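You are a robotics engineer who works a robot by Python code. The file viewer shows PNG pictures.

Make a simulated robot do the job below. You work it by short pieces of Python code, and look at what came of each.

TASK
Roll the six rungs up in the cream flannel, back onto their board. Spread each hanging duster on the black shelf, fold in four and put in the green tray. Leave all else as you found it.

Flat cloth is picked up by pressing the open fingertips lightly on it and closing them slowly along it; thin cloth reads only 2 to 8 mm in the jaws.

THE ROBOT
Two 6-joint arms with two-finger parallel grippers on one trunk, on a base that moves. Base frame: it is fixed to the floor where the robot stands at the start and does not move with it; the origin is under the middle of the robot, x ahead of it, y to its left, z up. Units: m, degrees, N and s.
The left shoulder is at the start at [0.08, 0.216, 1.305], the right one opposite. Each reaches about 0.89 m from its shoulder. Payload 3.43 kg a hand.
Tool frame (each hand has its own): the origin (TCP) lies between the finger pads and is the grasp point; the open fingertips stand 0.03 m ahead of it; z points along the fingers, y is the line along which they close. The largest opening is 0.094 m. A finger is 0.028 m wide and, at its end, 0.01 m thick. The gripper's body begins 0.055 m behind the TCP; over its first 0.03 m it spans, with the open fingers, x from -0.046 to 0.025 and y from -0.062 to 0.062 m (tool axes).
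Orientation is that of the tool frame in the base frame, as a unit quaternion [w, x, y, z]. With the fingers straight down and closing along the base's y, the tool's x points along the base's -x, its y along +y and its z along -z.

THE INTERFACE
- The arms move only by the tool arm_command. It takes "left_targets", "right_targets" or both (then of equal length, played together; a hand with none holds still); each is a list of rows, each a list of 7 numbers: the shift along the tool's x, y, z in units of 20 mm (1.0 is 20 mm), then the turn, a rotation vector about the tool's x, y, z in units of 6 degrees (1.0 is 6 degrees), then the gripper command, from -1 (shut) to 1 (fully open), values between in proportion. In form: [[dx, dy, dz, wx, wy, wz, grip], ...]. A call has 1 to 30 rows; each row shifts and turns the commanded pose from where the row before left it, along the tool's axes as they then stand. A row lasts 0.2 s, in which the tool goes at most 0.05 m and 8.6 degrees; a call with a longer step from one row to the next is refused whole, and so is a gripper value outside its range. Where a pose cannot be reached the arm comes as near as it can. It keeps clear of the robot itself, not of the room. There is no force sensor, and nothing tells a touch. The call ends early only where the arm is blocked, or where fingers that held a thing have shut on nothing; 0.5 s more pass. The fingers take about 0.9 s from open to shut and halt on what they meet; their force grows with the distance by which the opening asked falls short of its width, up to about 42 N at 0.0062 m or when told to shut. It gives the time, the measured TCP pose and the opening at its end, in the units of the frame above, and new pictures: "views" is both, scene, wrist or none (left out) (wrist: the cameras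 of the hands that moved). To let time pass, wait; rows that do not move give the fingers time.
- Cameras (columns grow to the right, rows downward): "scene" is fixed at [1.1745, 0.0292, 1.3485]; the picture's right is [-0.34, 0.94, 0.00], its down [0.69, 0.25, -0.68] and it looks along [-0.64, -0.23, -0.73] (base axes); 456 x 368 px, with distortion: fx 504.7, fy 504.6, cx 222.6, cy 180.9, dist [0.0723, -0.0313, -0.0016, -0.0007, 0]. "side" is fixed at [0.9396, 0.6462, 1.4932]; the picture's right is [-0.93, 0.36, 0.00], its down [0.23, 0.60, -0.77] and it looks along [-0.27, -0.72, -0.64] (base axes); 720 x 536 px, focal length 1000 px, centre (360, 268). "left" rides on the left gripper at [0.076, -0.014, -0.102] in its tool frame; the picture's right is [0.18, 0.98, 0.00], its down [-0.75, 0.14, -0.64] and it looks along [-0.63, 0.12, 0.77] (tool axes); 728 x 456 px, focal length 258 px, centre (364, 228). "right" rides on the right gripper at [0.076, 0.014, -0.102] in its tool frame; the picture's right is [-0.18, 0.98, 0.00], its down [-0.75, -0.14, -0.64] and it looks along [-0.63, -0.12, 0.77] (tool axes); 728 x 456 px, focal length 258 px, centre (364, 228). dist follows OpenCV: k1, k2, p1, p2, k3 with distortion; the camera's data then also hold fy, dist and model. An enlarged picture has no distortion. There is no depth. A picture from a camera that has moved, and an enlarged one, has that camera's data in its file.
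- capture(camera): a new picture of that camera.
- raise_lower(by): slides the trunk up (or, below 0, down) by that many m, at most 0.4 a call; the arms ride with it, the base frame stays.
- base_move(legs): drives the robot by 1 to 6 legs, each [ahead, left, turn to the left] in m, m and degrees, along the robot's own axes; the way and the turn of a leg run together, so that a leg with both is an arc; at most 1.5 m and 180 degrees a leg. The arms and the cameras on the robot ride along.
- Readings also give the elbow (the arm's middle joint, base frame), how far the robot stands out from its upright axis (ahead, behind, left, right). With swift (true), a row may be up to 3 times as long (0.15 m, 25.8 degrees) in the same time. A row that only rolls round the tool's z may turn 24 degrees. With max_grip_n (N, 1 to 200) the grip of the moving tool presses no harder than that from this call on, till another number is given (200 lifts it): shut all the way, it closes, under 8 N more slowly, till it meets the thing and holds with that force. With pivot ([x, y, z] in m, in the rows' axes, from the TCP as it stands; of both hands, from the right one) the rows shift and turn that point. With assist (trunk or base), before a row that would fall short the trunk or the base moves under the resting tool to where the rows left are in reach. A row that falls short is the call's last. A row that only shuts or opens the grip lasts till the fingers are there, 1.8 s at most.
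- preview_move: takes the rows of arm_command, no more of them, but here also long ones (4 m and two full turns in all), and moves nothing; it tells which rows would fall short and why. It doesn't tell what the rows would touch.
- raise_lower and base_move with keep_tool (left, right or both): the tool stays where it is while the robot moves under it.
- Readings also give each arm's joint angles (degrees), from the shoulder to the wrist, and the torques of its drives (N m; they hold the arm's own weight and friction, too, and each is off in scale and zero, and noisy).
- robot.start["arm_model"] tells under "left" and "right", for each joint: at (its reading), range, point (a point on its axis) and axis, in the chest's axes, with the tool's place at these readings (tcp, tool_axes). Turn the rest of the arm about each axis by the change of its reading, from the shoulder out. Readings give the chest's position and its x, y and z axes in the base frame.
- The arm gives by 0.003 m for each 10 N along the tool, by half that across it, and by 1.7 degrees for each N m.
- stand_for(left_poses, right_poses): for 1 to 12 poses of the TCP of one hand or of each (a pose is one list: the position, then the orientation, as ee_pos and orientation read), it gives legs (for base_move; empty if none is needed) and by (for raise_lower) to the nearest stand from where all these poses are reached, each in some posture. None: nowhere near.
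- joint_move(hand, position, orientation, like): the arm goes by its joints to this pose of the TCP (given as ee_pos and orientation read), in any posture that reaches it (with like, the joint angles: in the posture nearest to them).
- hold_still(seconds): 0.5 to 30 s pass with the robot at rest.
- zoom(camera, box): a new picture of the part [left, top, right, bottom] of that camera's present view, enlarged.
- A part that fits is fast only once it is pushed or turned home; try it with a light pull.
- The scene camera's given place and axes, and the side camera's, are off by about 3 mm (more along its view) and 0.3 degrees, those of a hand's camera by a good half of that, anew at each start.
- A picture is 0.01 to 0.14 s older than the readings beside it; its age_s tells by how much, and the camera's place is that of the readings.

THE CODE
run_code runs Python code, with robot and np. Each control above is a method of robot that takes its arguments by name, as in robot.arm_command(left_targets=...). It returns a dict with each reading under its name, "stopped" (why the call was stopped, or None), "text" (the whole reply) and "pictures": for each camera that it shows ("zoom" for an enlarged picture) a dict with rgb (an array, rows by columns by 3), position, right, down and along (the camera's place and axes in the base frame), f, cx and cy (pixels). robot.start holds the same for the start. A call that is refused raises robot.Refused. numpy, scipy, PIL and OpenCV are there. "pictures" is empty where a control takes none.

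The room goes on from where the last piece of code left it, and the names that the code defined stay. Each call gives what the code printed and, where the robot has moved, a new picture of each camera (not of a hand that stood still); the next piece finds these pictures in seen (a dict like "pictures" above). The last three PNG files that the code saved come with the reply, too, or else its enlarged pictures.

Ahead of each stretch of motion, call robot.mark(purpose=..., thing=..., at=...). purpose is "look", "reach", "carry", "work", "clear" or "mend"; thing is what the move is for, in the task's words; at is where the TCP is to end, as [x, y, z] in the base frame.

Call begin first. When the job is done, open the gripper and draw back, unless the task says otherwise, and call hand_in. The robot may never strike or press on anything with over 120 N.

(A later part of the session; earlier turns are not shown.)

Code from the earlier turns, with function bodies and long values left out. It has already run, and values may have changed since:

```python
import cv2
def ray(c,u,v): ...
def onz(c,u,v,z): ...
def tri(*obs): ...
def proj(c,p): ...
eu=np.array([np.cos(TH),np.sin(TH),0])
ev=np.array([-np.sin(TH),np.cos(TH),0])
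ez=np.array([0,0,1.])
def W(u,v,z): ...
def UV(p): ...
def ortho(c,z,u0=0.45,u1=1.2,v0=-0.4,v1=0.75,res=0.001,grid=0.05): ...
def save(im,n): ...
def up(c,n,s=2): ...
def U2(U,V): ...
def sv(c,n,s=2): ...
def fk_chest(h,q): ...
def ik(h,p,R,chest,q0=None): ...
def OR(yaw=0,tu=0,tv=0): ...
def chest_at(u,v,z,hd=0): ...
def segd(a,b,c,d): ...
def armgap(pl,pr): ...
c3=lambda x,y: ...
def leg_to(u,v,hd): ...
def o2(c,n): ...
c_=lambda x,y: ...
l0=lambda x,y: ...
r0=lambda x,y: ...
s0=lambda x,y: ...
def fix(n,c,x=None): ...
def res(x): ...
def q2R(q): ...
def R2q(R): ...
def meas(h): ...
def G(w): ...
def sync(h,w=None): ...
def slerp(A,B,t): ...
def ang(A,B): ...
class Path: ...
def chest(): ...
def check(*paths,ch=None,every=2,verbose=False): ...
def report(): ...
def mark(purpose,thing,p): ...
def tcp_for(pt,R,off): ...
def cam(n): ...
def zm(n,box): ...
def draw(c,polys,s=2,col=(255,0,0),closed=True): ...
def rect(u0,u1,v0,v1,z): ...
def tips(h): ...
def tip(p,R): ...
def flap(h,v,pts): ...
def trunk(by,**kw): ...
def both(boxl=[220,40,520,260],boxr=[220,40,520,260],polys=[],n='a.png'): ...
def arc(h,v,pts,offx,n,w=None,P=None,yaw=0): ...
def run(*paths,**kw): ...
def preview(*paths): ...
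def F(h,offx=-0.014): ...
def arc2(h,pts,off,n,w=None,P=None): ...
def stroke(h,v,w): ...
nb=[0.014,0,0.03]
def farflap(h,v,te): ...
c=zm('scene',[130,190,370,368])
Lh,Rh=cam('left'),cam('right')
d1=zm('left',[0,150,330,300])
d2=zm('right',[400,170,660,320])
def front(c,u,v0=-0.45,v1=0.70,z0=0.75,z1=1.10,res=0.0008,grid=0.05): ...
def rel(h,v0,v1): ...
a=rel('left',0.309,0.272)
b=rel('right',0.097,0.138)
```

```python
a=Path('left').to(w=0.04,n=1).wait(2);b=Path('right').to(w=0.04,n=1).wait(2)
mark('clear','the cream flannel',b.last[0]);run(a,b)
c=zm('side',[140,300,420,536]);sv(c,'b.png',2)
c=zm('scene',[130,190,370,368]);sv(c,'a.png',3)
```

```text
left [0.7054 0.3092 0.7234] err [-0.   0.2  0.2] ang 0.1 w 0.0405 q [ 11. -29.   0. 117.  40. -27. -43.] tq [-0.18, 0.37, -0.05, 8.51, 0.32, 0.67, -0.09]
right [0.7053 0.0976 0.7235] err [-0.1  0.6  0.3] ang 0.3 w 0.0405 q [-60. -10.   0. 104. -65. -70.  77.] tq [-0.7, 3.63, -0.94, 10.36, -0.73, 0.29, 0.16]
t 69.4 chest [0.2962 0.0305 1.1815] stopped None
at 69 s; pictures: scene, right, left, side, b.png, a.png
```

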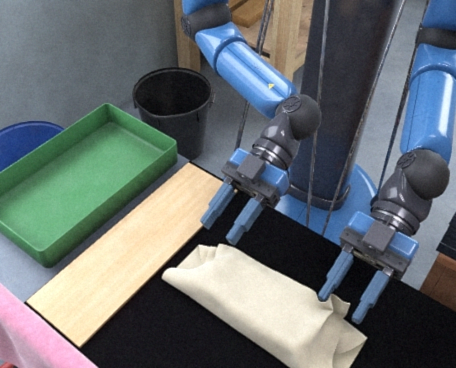

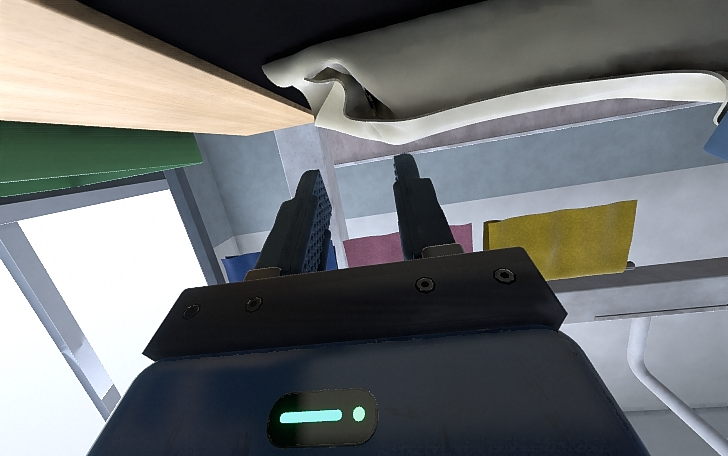

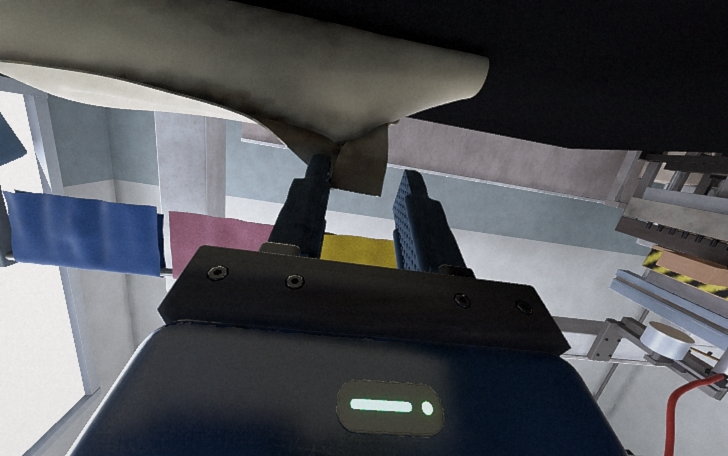

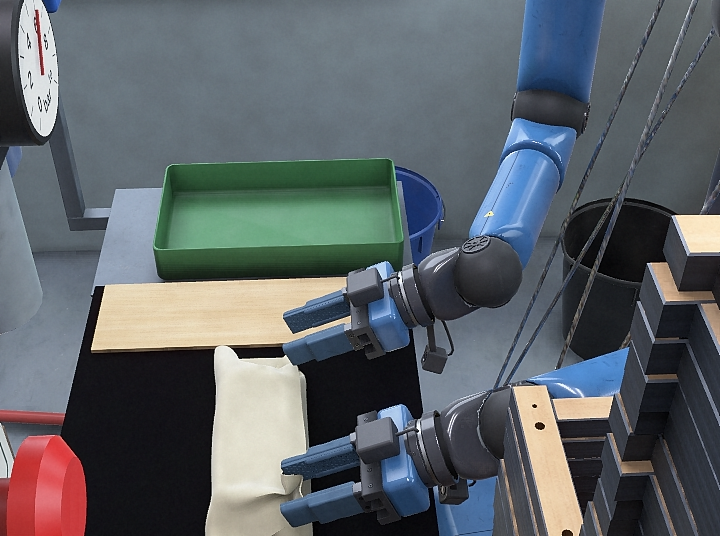

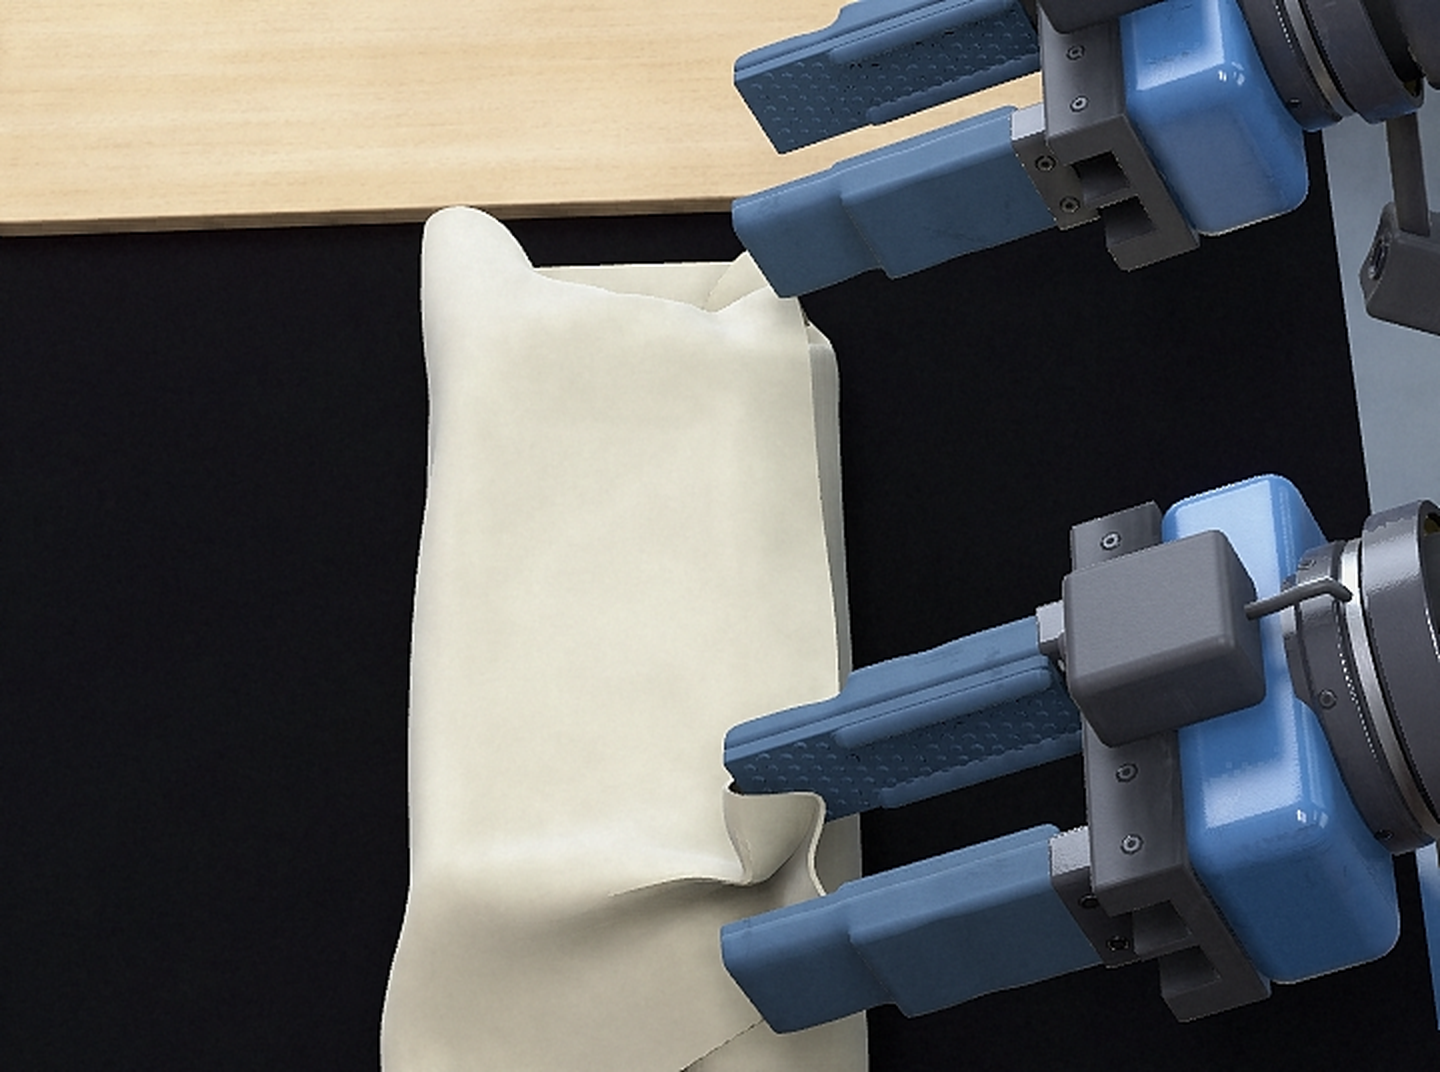

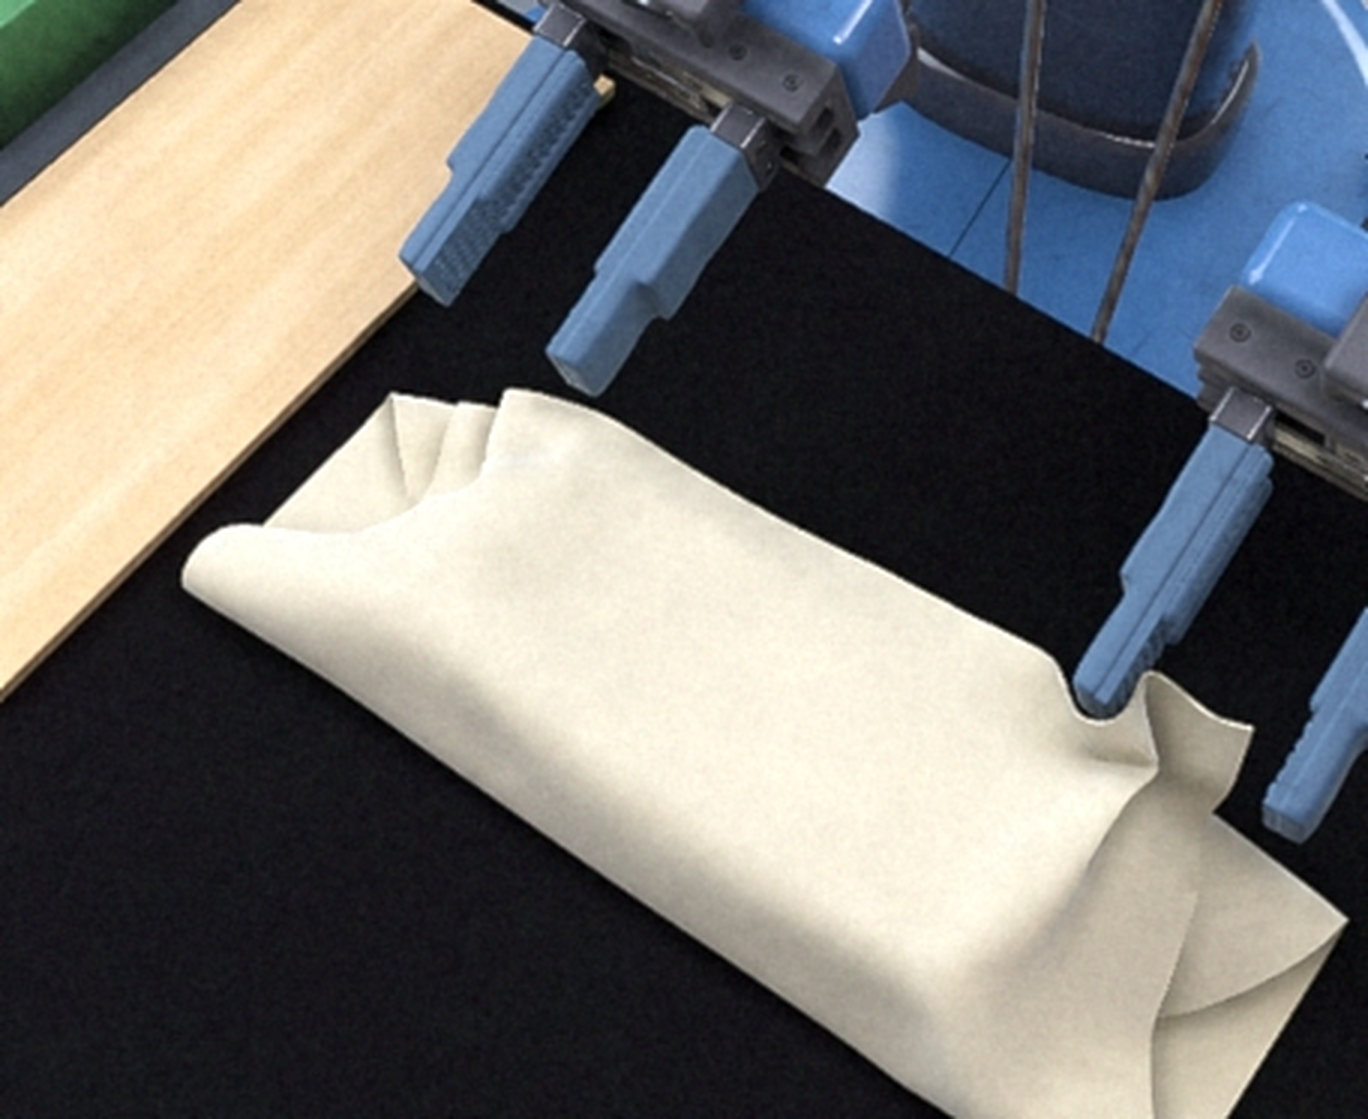

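```python
cs_=zm('side',[140,300,420,536]);cc_=zm('scene',[130,190,370,368]);cr_=zm('right',[250,0,728,200]);cl_=zm('left',[0,0,500,200])
for px in [(416,580),(410,750),(845,600),(835,620),(445,600),(745,560)]:
    print(px,[UV(onz(cs_,px[0]/2,px[1]/2,z)).round(4) for z in (0.648,0.67,0.692)])
for px in [(560,830),(650,725),(850,555)]:
    print('scene',px,[UV(onz(cc_,px[0]/3,px[1]/3,z)).round(4) for z in (0.645,0.655,0.692)])
save(np.vstack([front(cl_,0.72,v0=0.03,v1=0.38,z0=0.62,z1=0.73,res=0.00025,grid=0.01),front(cr_,0.72,v0=0.03,v1=0.38,z0=0.62,z1=0.73,res=0.00025,grid=0.01)]),'a.png')
```

```text
(416, 580) [array([0.8186, 0.1666, 0.648 ]), array([0.8152, 0.1859, 0.67  ]), array([0.8119, 0.2052, 0.692 ])]
(410, 750) [array([0.8166, 0.2189, 0.648 ]), array([0.8133, 0.2368, 0.67  ]), array([0.81  , 0.2548, 0.692 ])]
(845, 600) [array([0.7143, 0.1779, 0.648 ]), array([0.7137, 0.1969, 0.67  ]), array([0.7131, 0.2159, 0.692 ])]
(835, 620) [array([0.7168, 0.1841, 0.648 ]), array([0.7161, 0.2029, 0.67  ]), array([0.7154, 0.2218, 0.692 ])]
(445, 600) [array([0.8111, 0.1733, 0.648 ]), array([0.808 , 0.1924, 0.67  ]), array([0.8048, 0.2115, 0.692 ])]
(745, 560) [array([0.7386, 0.164 , 0.648 ]), array([0.7374, 0.1834, 0.67  ]), array([0.7361, 0.2027, 0.692 ])]
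scene (560, 830) [array([0.8115, 0.18  , 0.645 ]), array([0.8156, 0.1831, 0.655 ]), array([0.831 , 0.1944, 0.692 ])]
scene (650, 725) [array([0.7722, 0.1805, 0.645 ]), array([0.7769, 0.1836, 0.655 ]), array([0.7944, 0.1948, 0.692 ])]
scene (850, 555) [array([0.6944, 0.1934, 0.645 ]), array([0.7002, 0.1962, 0.655 ]), array([0.7218, 0.2069, 0.692 ])]
at 69 s; pictures: a.png
```

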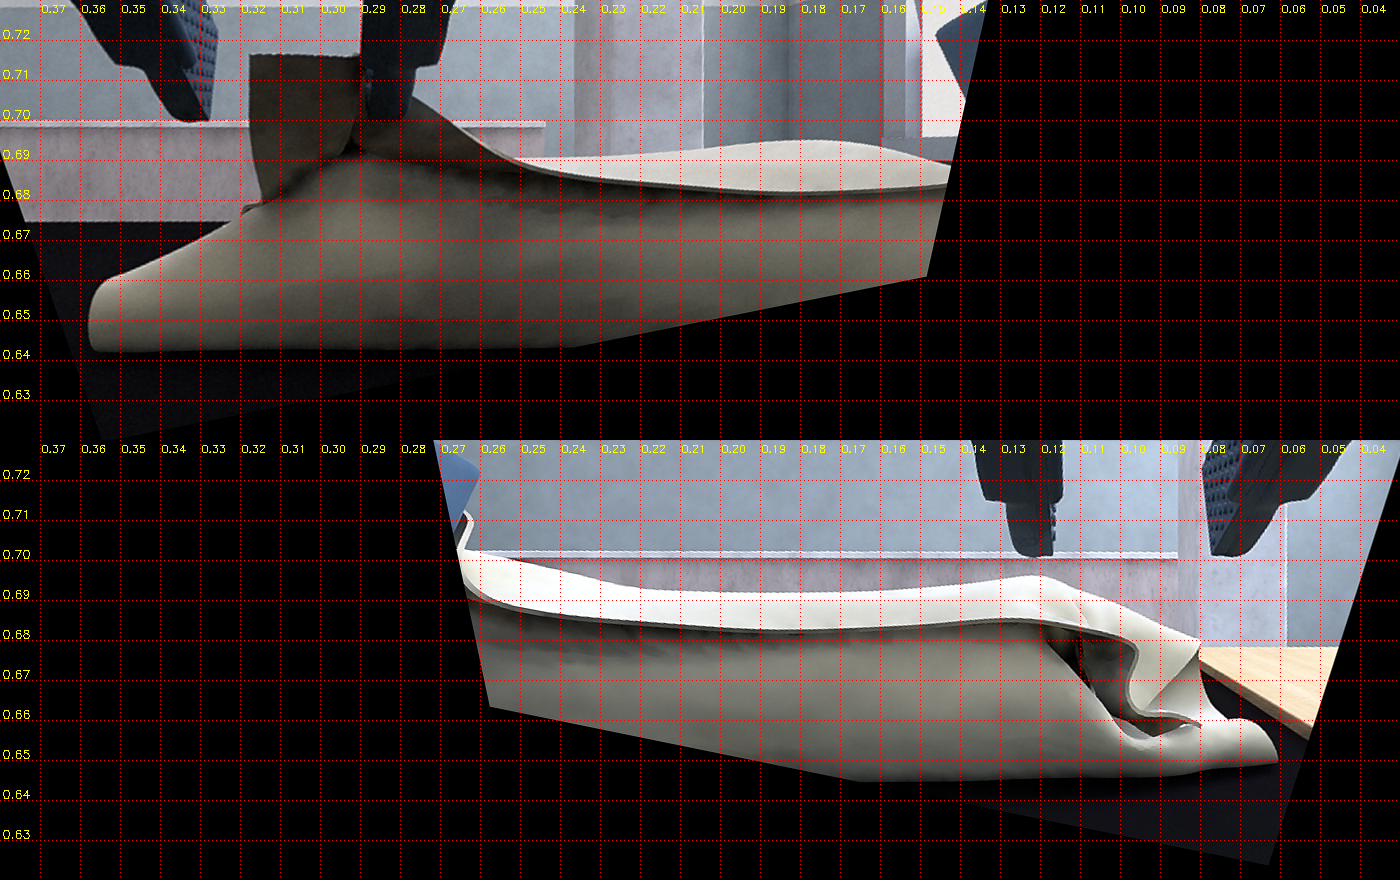

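```python
nf=[0,0.047,0.03]
a=Path('left');p=a.last[0];a.to(p+[-0.02,0.005,0.11],OR(0,80),via=[p+[-0.045,0,-0.005],p+[-0.04,0.005,0.05]],n=9)
Rg=OR(90,12)
b=Path('right');p=b.last[0];b.to(tcp_for((0.708,0.207,0.707),Rg,nf),Rg,w=0.094,via=[p+[0,0,0.07],(0.74,0.19,0.80)],n=16,wspan=(0.2,0.8))
check(a,b,every=4,verbose=True);preview(a,b)
```

```text
0 left [0.705 0.309 0.723] [ 11. -29.   0. 117.  39. -27. -43.] 0.0
0 right [0.705 0.097 0.723] [-60. -10.   0. 103. -65. -70.  78.] 0.0
4 left [0.671 0.312 0.759] [ 17. -35.   0. 123.  57. -28. -61.] 0.0
4 right [0.709 0.106 0.756] [-53. -11.   0. 117. -43. -69.  36.] 0.0
8 left [0.682 0.314 0.823] [ 17. -34.   0. 131.  53. -30. -54.] 0.0
8 right [0.723 0.143 0.781] [-48.  -0.   0. 118. -24. -83.   1.] 0.0
12 left [0.685 0.314 0.833] [ 17. -34.   0. 132.  53. -30. -53.] 0.0
12 right [0.74  0.187 0.772] [-45.  13.   0. 105. -14. -96. -22.] 0.0
16 left [0.685 0.314 0.833] [ 17. -34.   0. 132.  53. -30. -53.] 0.0
16 right [0.748 0.207 0.746] [ -44.   23.    0.   88.  -10. -104.  -42.] 0.0
rows 16 ik err {'left': np.float64(0.0), 'right': np.float64(0.0)} arm gap 0.115 stack 0.071 end q {'left': [17.0, -34.0, 0.0, 132.0, 53.0, -30.0, -53.0], 'right': [-44.0, 23.0, 0.0, 88.0, -10.0, -104.0, -42.0]}
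left hand would fall short: row 3, 4, 5 (row 3: the arm would meet the robot's body; short by 0.008 m and 1.0 degrees; the last pose is in reach with the trunk moved by 0.15 m; with assist the robot looks for a place from which the rows are in reach)
at 69 s; pictures: scene, side
```

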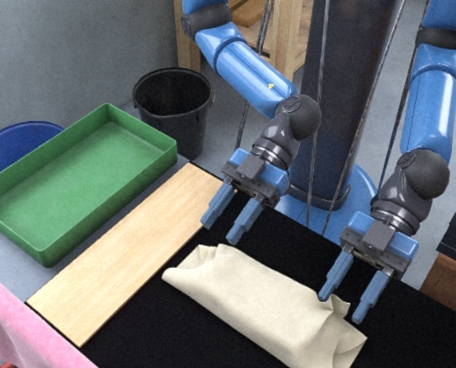

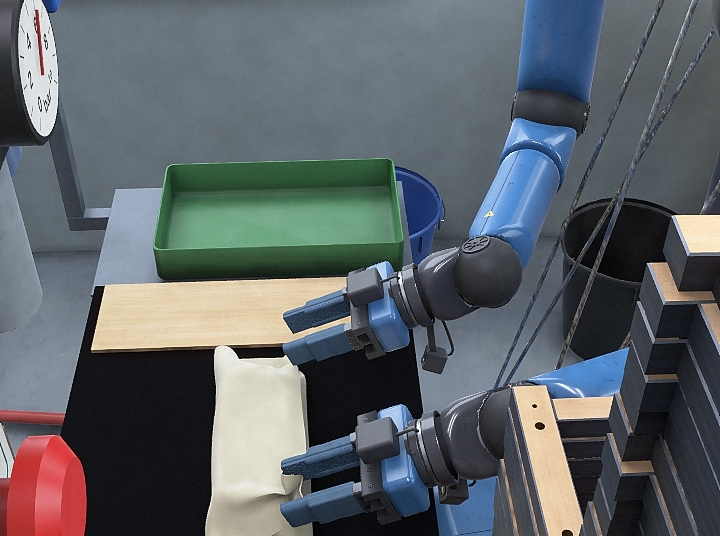

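```python
a=arc2('left',[(0.715,0.310,0.706,0,58),(0.73,0.32,0.76,0,58),(0.87,0.36,0.85,0,70)],nb,12)
b=Path('right').wait(1);p=b.last[0];b.to(tcp_for((0.708,0.207,0.707),Rg,nf),Rg,w=0.094,via=[p+[0,0,0.07],(0.74,0.19,0.80)],n=16,wspan=(0.2,0.8))
check(a,b);preview(a,b)
```

```text
rows 17 ik err {'left': np.float64(0.0), 'right': np.float64(0.0)} arm gap 0.153 stack 0.054 end q {'left': [12.0, -1.0, 0.0, 121.0, 23.0, -53.0, -21.0], 'right': [-44.0, 23.0, 0.0, 88.0, -10.0, -104.0, -42.0]}
every row is in reach
at 69 s; pictures: scene, side
```

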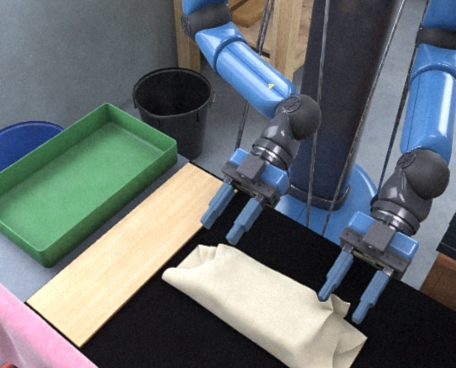

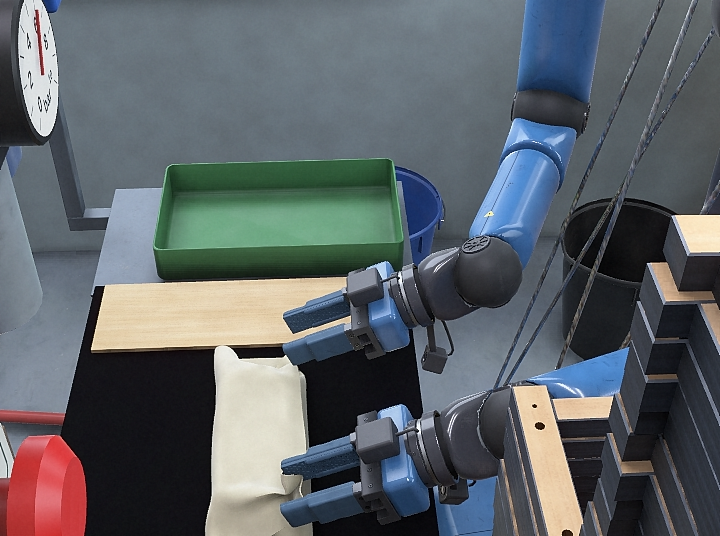

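```python
a=arc2('left',[(0.715,0.310,0.706,0,58),(0.735,0.316,0.76,0,58),(0.89,0.345,0.85,0,70)],nb,12)
check(a,b)
mark('reach','the roll of flannel',b.last[0]);run(a,b)
c=zm('side',[140,300,420,536]);sv(c,'b.png',2)
c=zm('scene',[130,190,370,368]);sv(c,'a.png',3)
Lh2=cam('left')
```

```text
rows 17 ik err {'left': np.float64(0.0), 'right': np.float64(0.0)} arm gap 0.138 stack 0.065 end q {'left': [8.0, 1.0, 0.0, 118.0, 19.0, -52.0, -17.0], 'right': [-44.0, 23.0, 0.0, 88.0, -10.0, -104.0, -42.0]}
left [0.8661 0.3456 0.8742] err [-0.5  0.6  0.8] ang 0.1 w 0.0405 q [  8.   1.   0. 119.  19. -52. -17.] tq [-0.11, 9.46, -0.3, 7.43, 0.34, 0.99, -0.15]
right [0.7469 0.2075 0.7462] err [-0.9  0.5  0.1] ang 0.4 w 0.094 q [ -44.   23.    0.   88.  -10. -104.  -42.] tq [-0.6, 10.83, -1.37, 9.8, 0.09, 0.14, 0.12]
t 73.3 chest [0.2964 0.0307 1.1815] stopped None
at 73 s; pictures: scene, right, left, side, b.png, a.png
```

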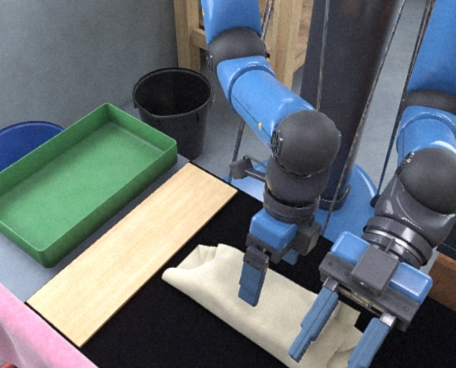

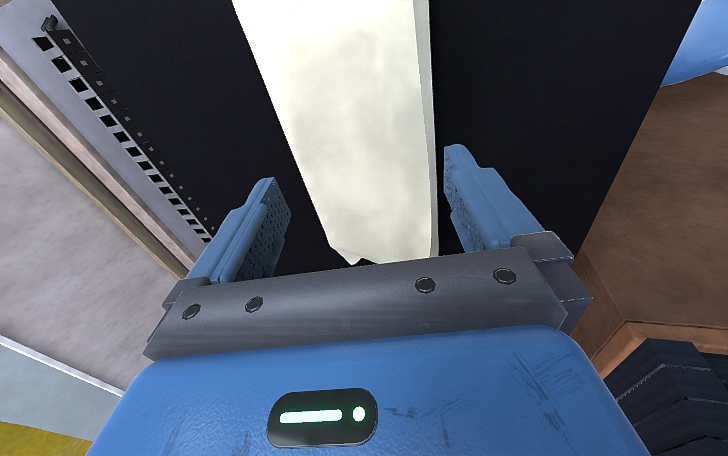

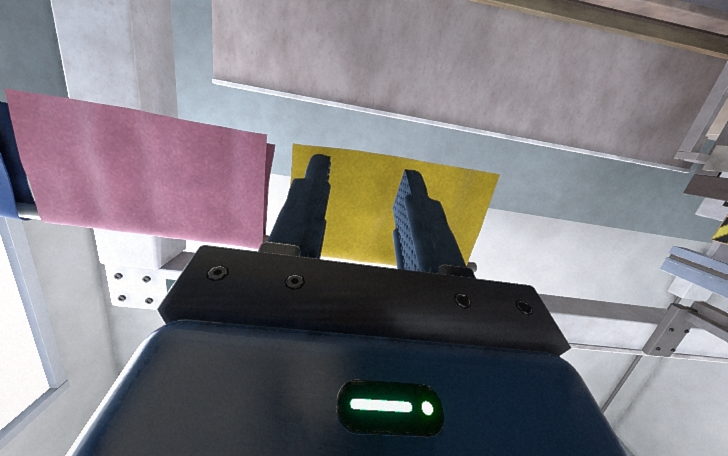

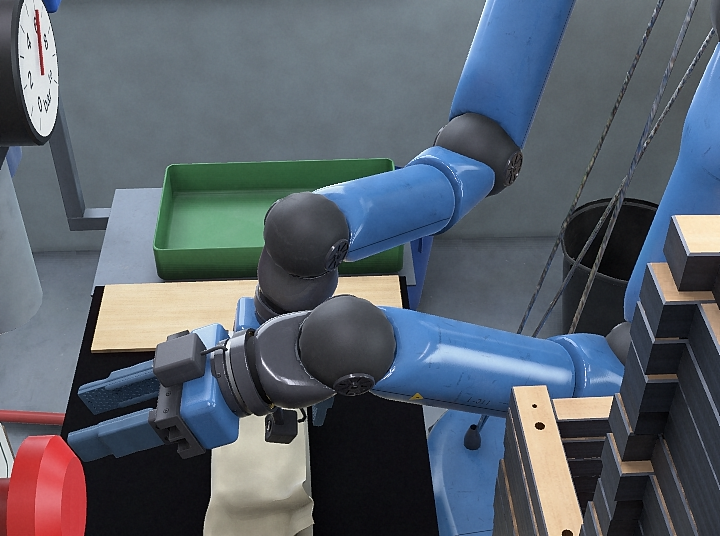

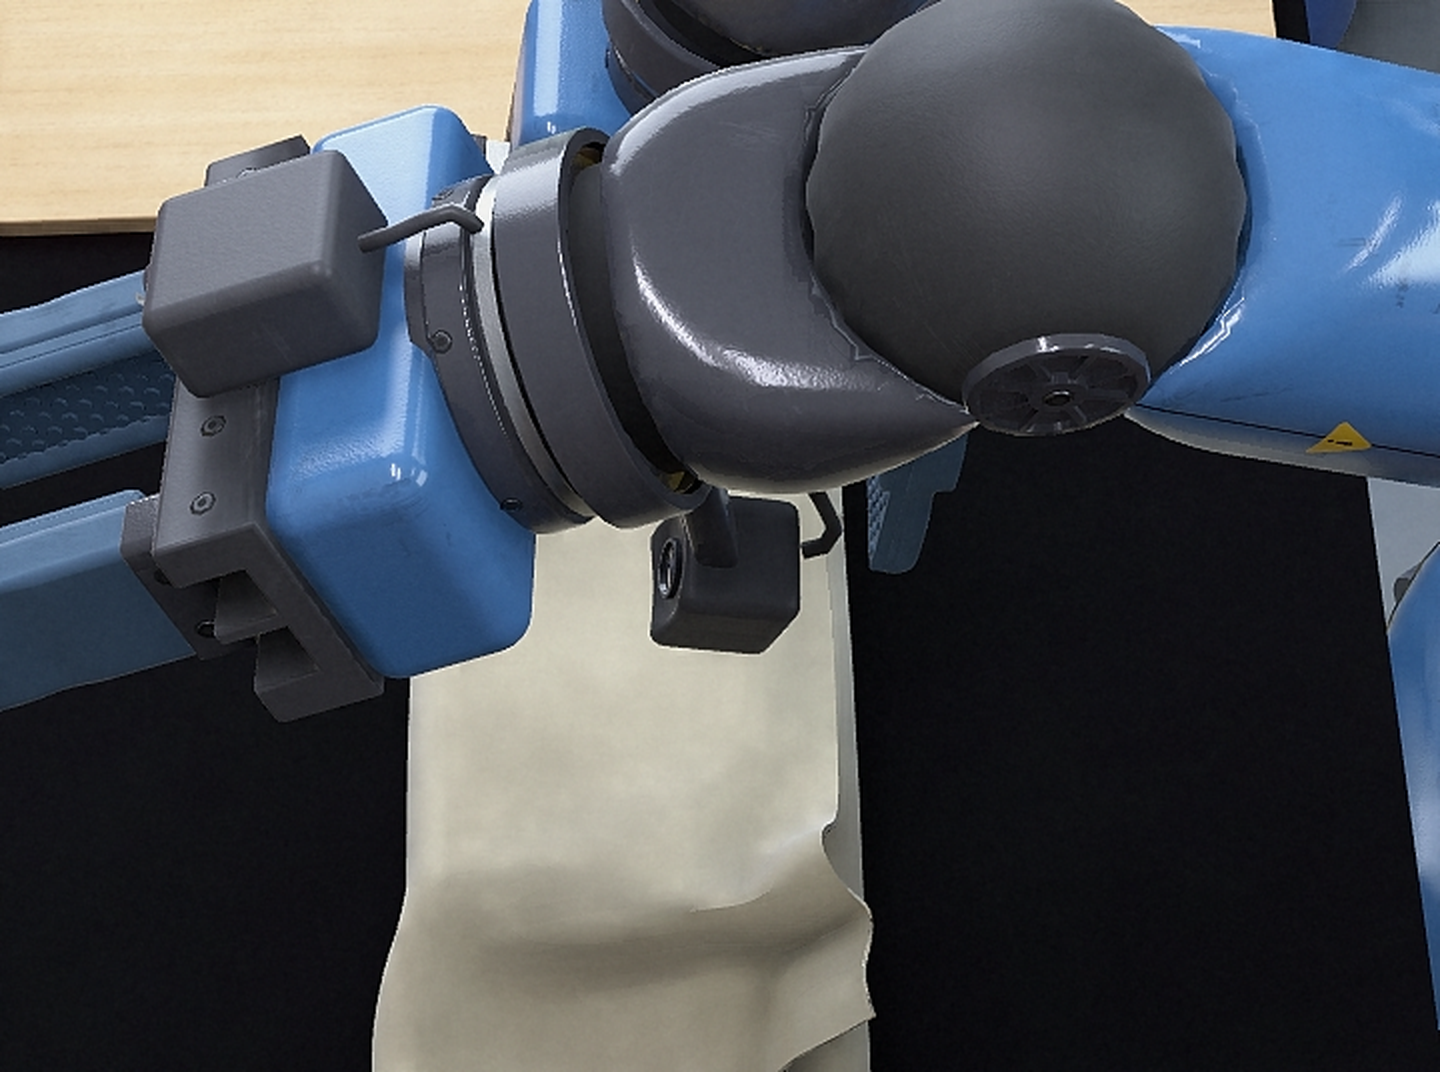

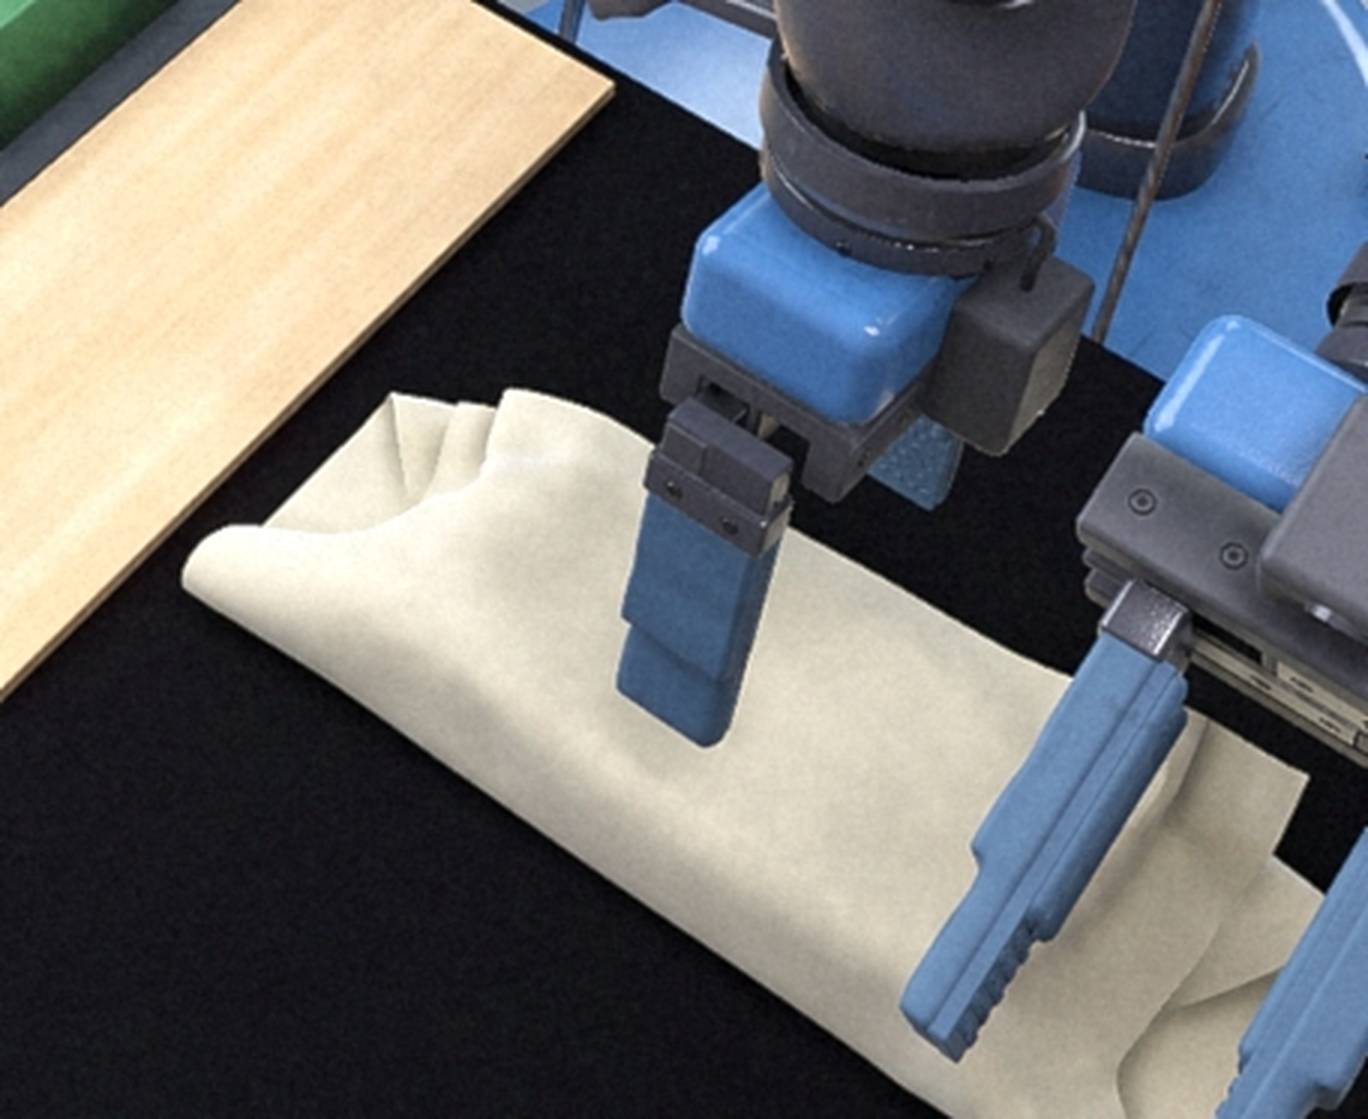

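```python
b=Path('right')
for u,z,t in [(0.715,0.697,12),(0.720,0.686,12),(0.723,0.674,12),(0.726,0.663,12),(0.7275,0.656,8),(0.7275,0.652,3),(0.727,0.650,0)]:
    R=OR(90,t);b.add(tcp_for((u,0.207,z),R,nf),R)
b.wait(1).to((0.769,0.207,0.680),w=0.06,n=3,ease=False).to(w=0.0,n=1)
mark('reach','the roll of flannel',b.last[0]);run(b,max_grip_n=35)
c=zm('right',[140,0,600,290]);sv(c,'b.png',2)
c=zm('scene',[130,190,370,368]);sv(c,'a.png',3)
```

```text
left [0.8648 0.3453 0.8747] err [-1.8  0.3  1.3] ang 0.1 w 0.0405 q [  8.   1.   0. 119.  19. -52. -17.] tq [0.02, 9.34, 0.16, 8.17, 0.26, 0.9, -0.13]
right [0.7686 0.2087 0.6868] err [-0.4  1.7  6.8] ang 0.5 w 0.0733 q [-39.  29.   0.  69.   0. -98. -44.] tq [-0.64, 7.28, -1.37, 4.36, 0.13, 0.11, 0.15]
t 76.4 chest [0.2947 0.0302 1.1816] stopped None
at 78 s; pictures: scene, right, side, b.png, a.png
```

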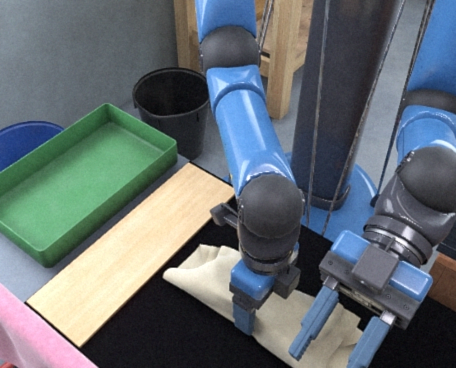

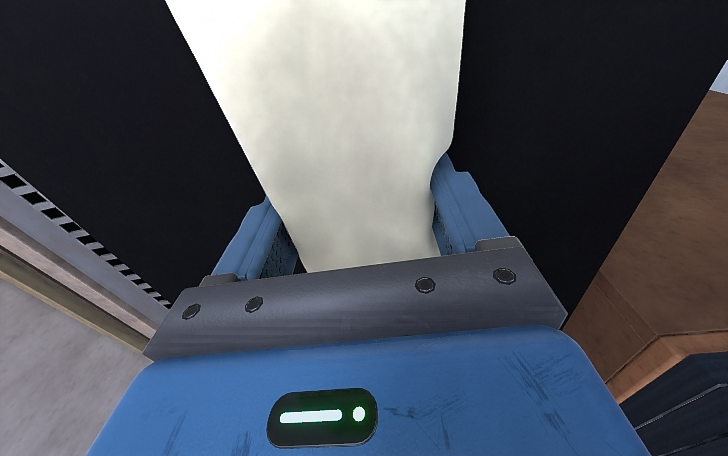

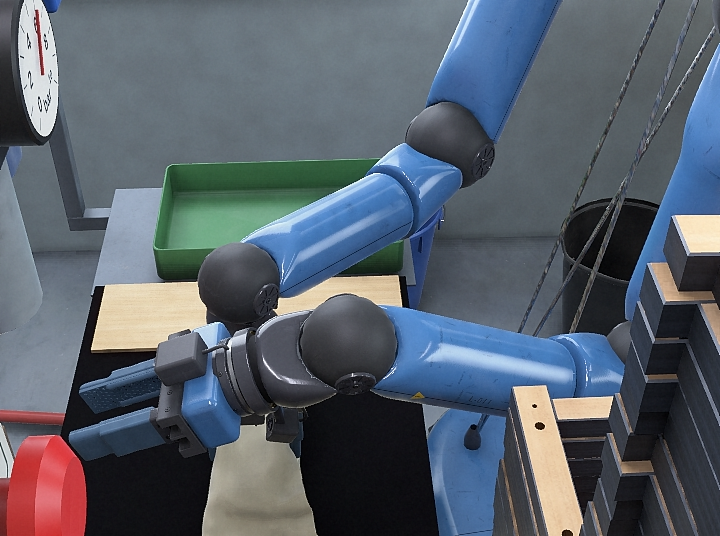

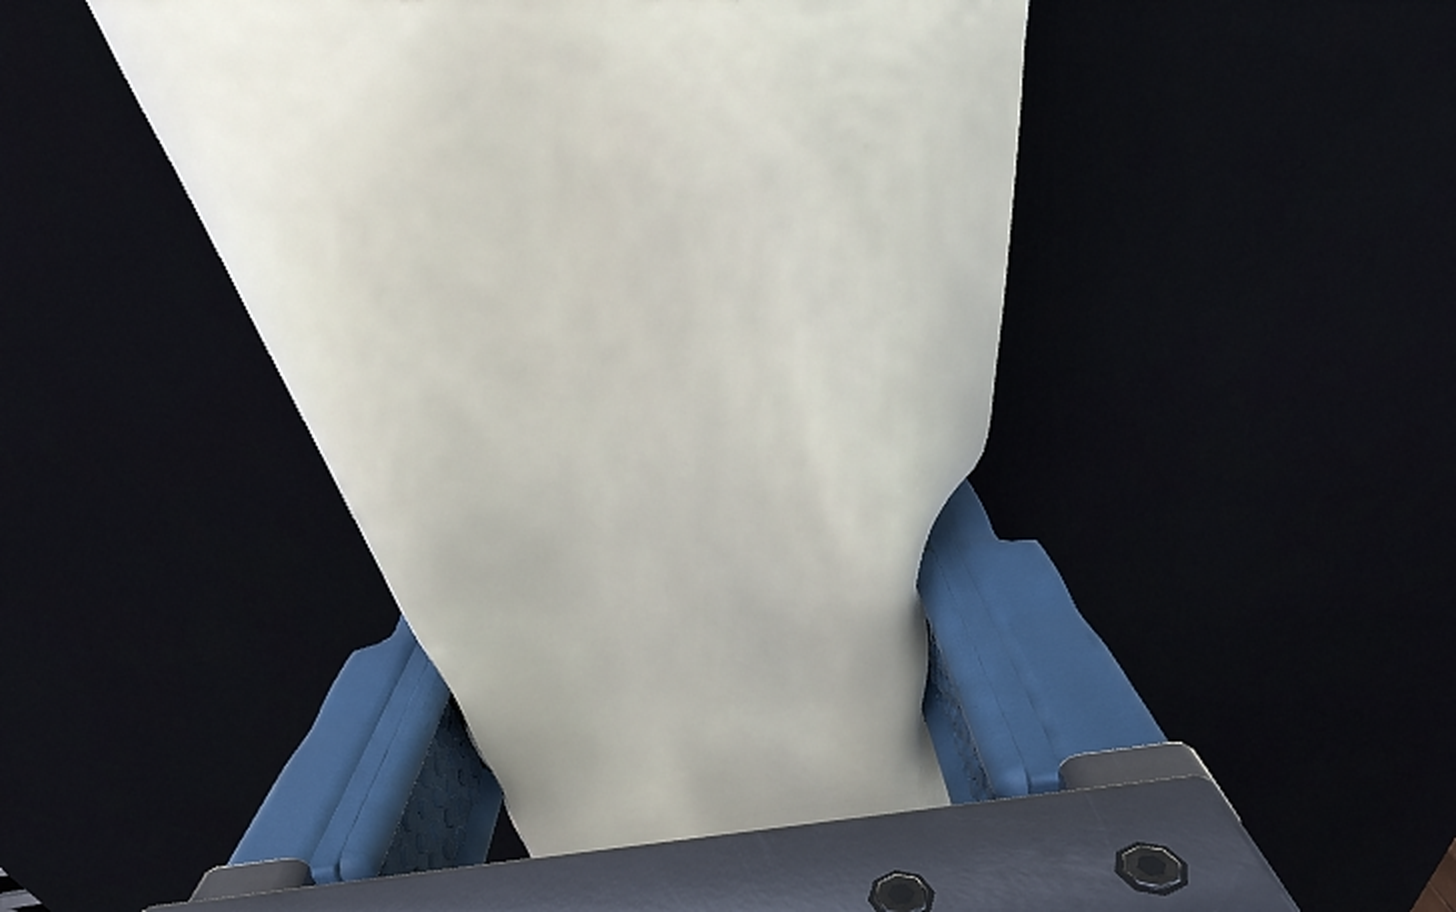

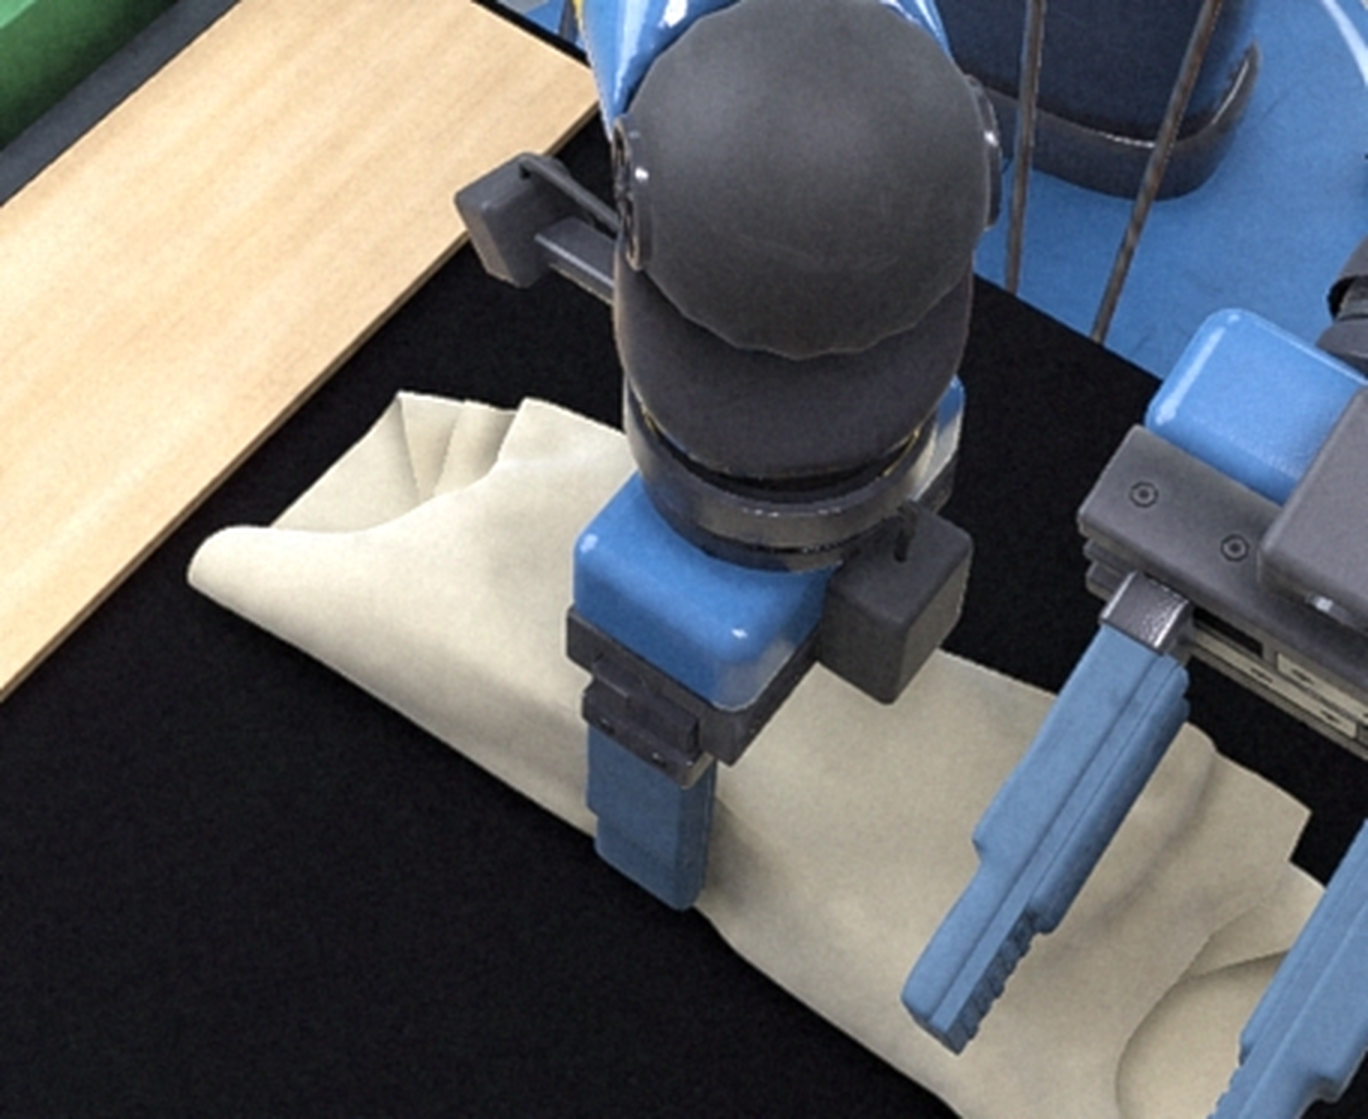

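```python
b=Path('right').to((0.769,0.207,0.715),n=4)
mark('carry','the roll of flannel',(0.784,-0.024,0.693));run(b)
c=zm('side',[140,330,420,536]);sv(c,'b.png',2)
c=zm('scene',[130,190,370,368]);sv(c,'a.png',3)
```

```text
left [0.8663 0.3457 0.8742] err [-0.3  0.7  0.8] ang 0.1 w 0.0405 q [  8.   1.   0. 119.  19. -52. -17.] tq [-0.07, 9.24, 0.12, 7.5, 0.26, 1.03, -0.08]
right [0.7679 0.207  0.715 ] err [-1.1 -0.   0. ] ang 0.3 w 0.0717 q [ -39.   29.    0.   74.    0. -103.  -44.] tq [-0.5, 14.26, -1.31, 10.96, 0.19, -0.12, 0.13]
t 79.5 chest [0.2967 0.0307 1.1815] stopped None
at 80 s; pictures: scene, right, side, b.png, a.png
```

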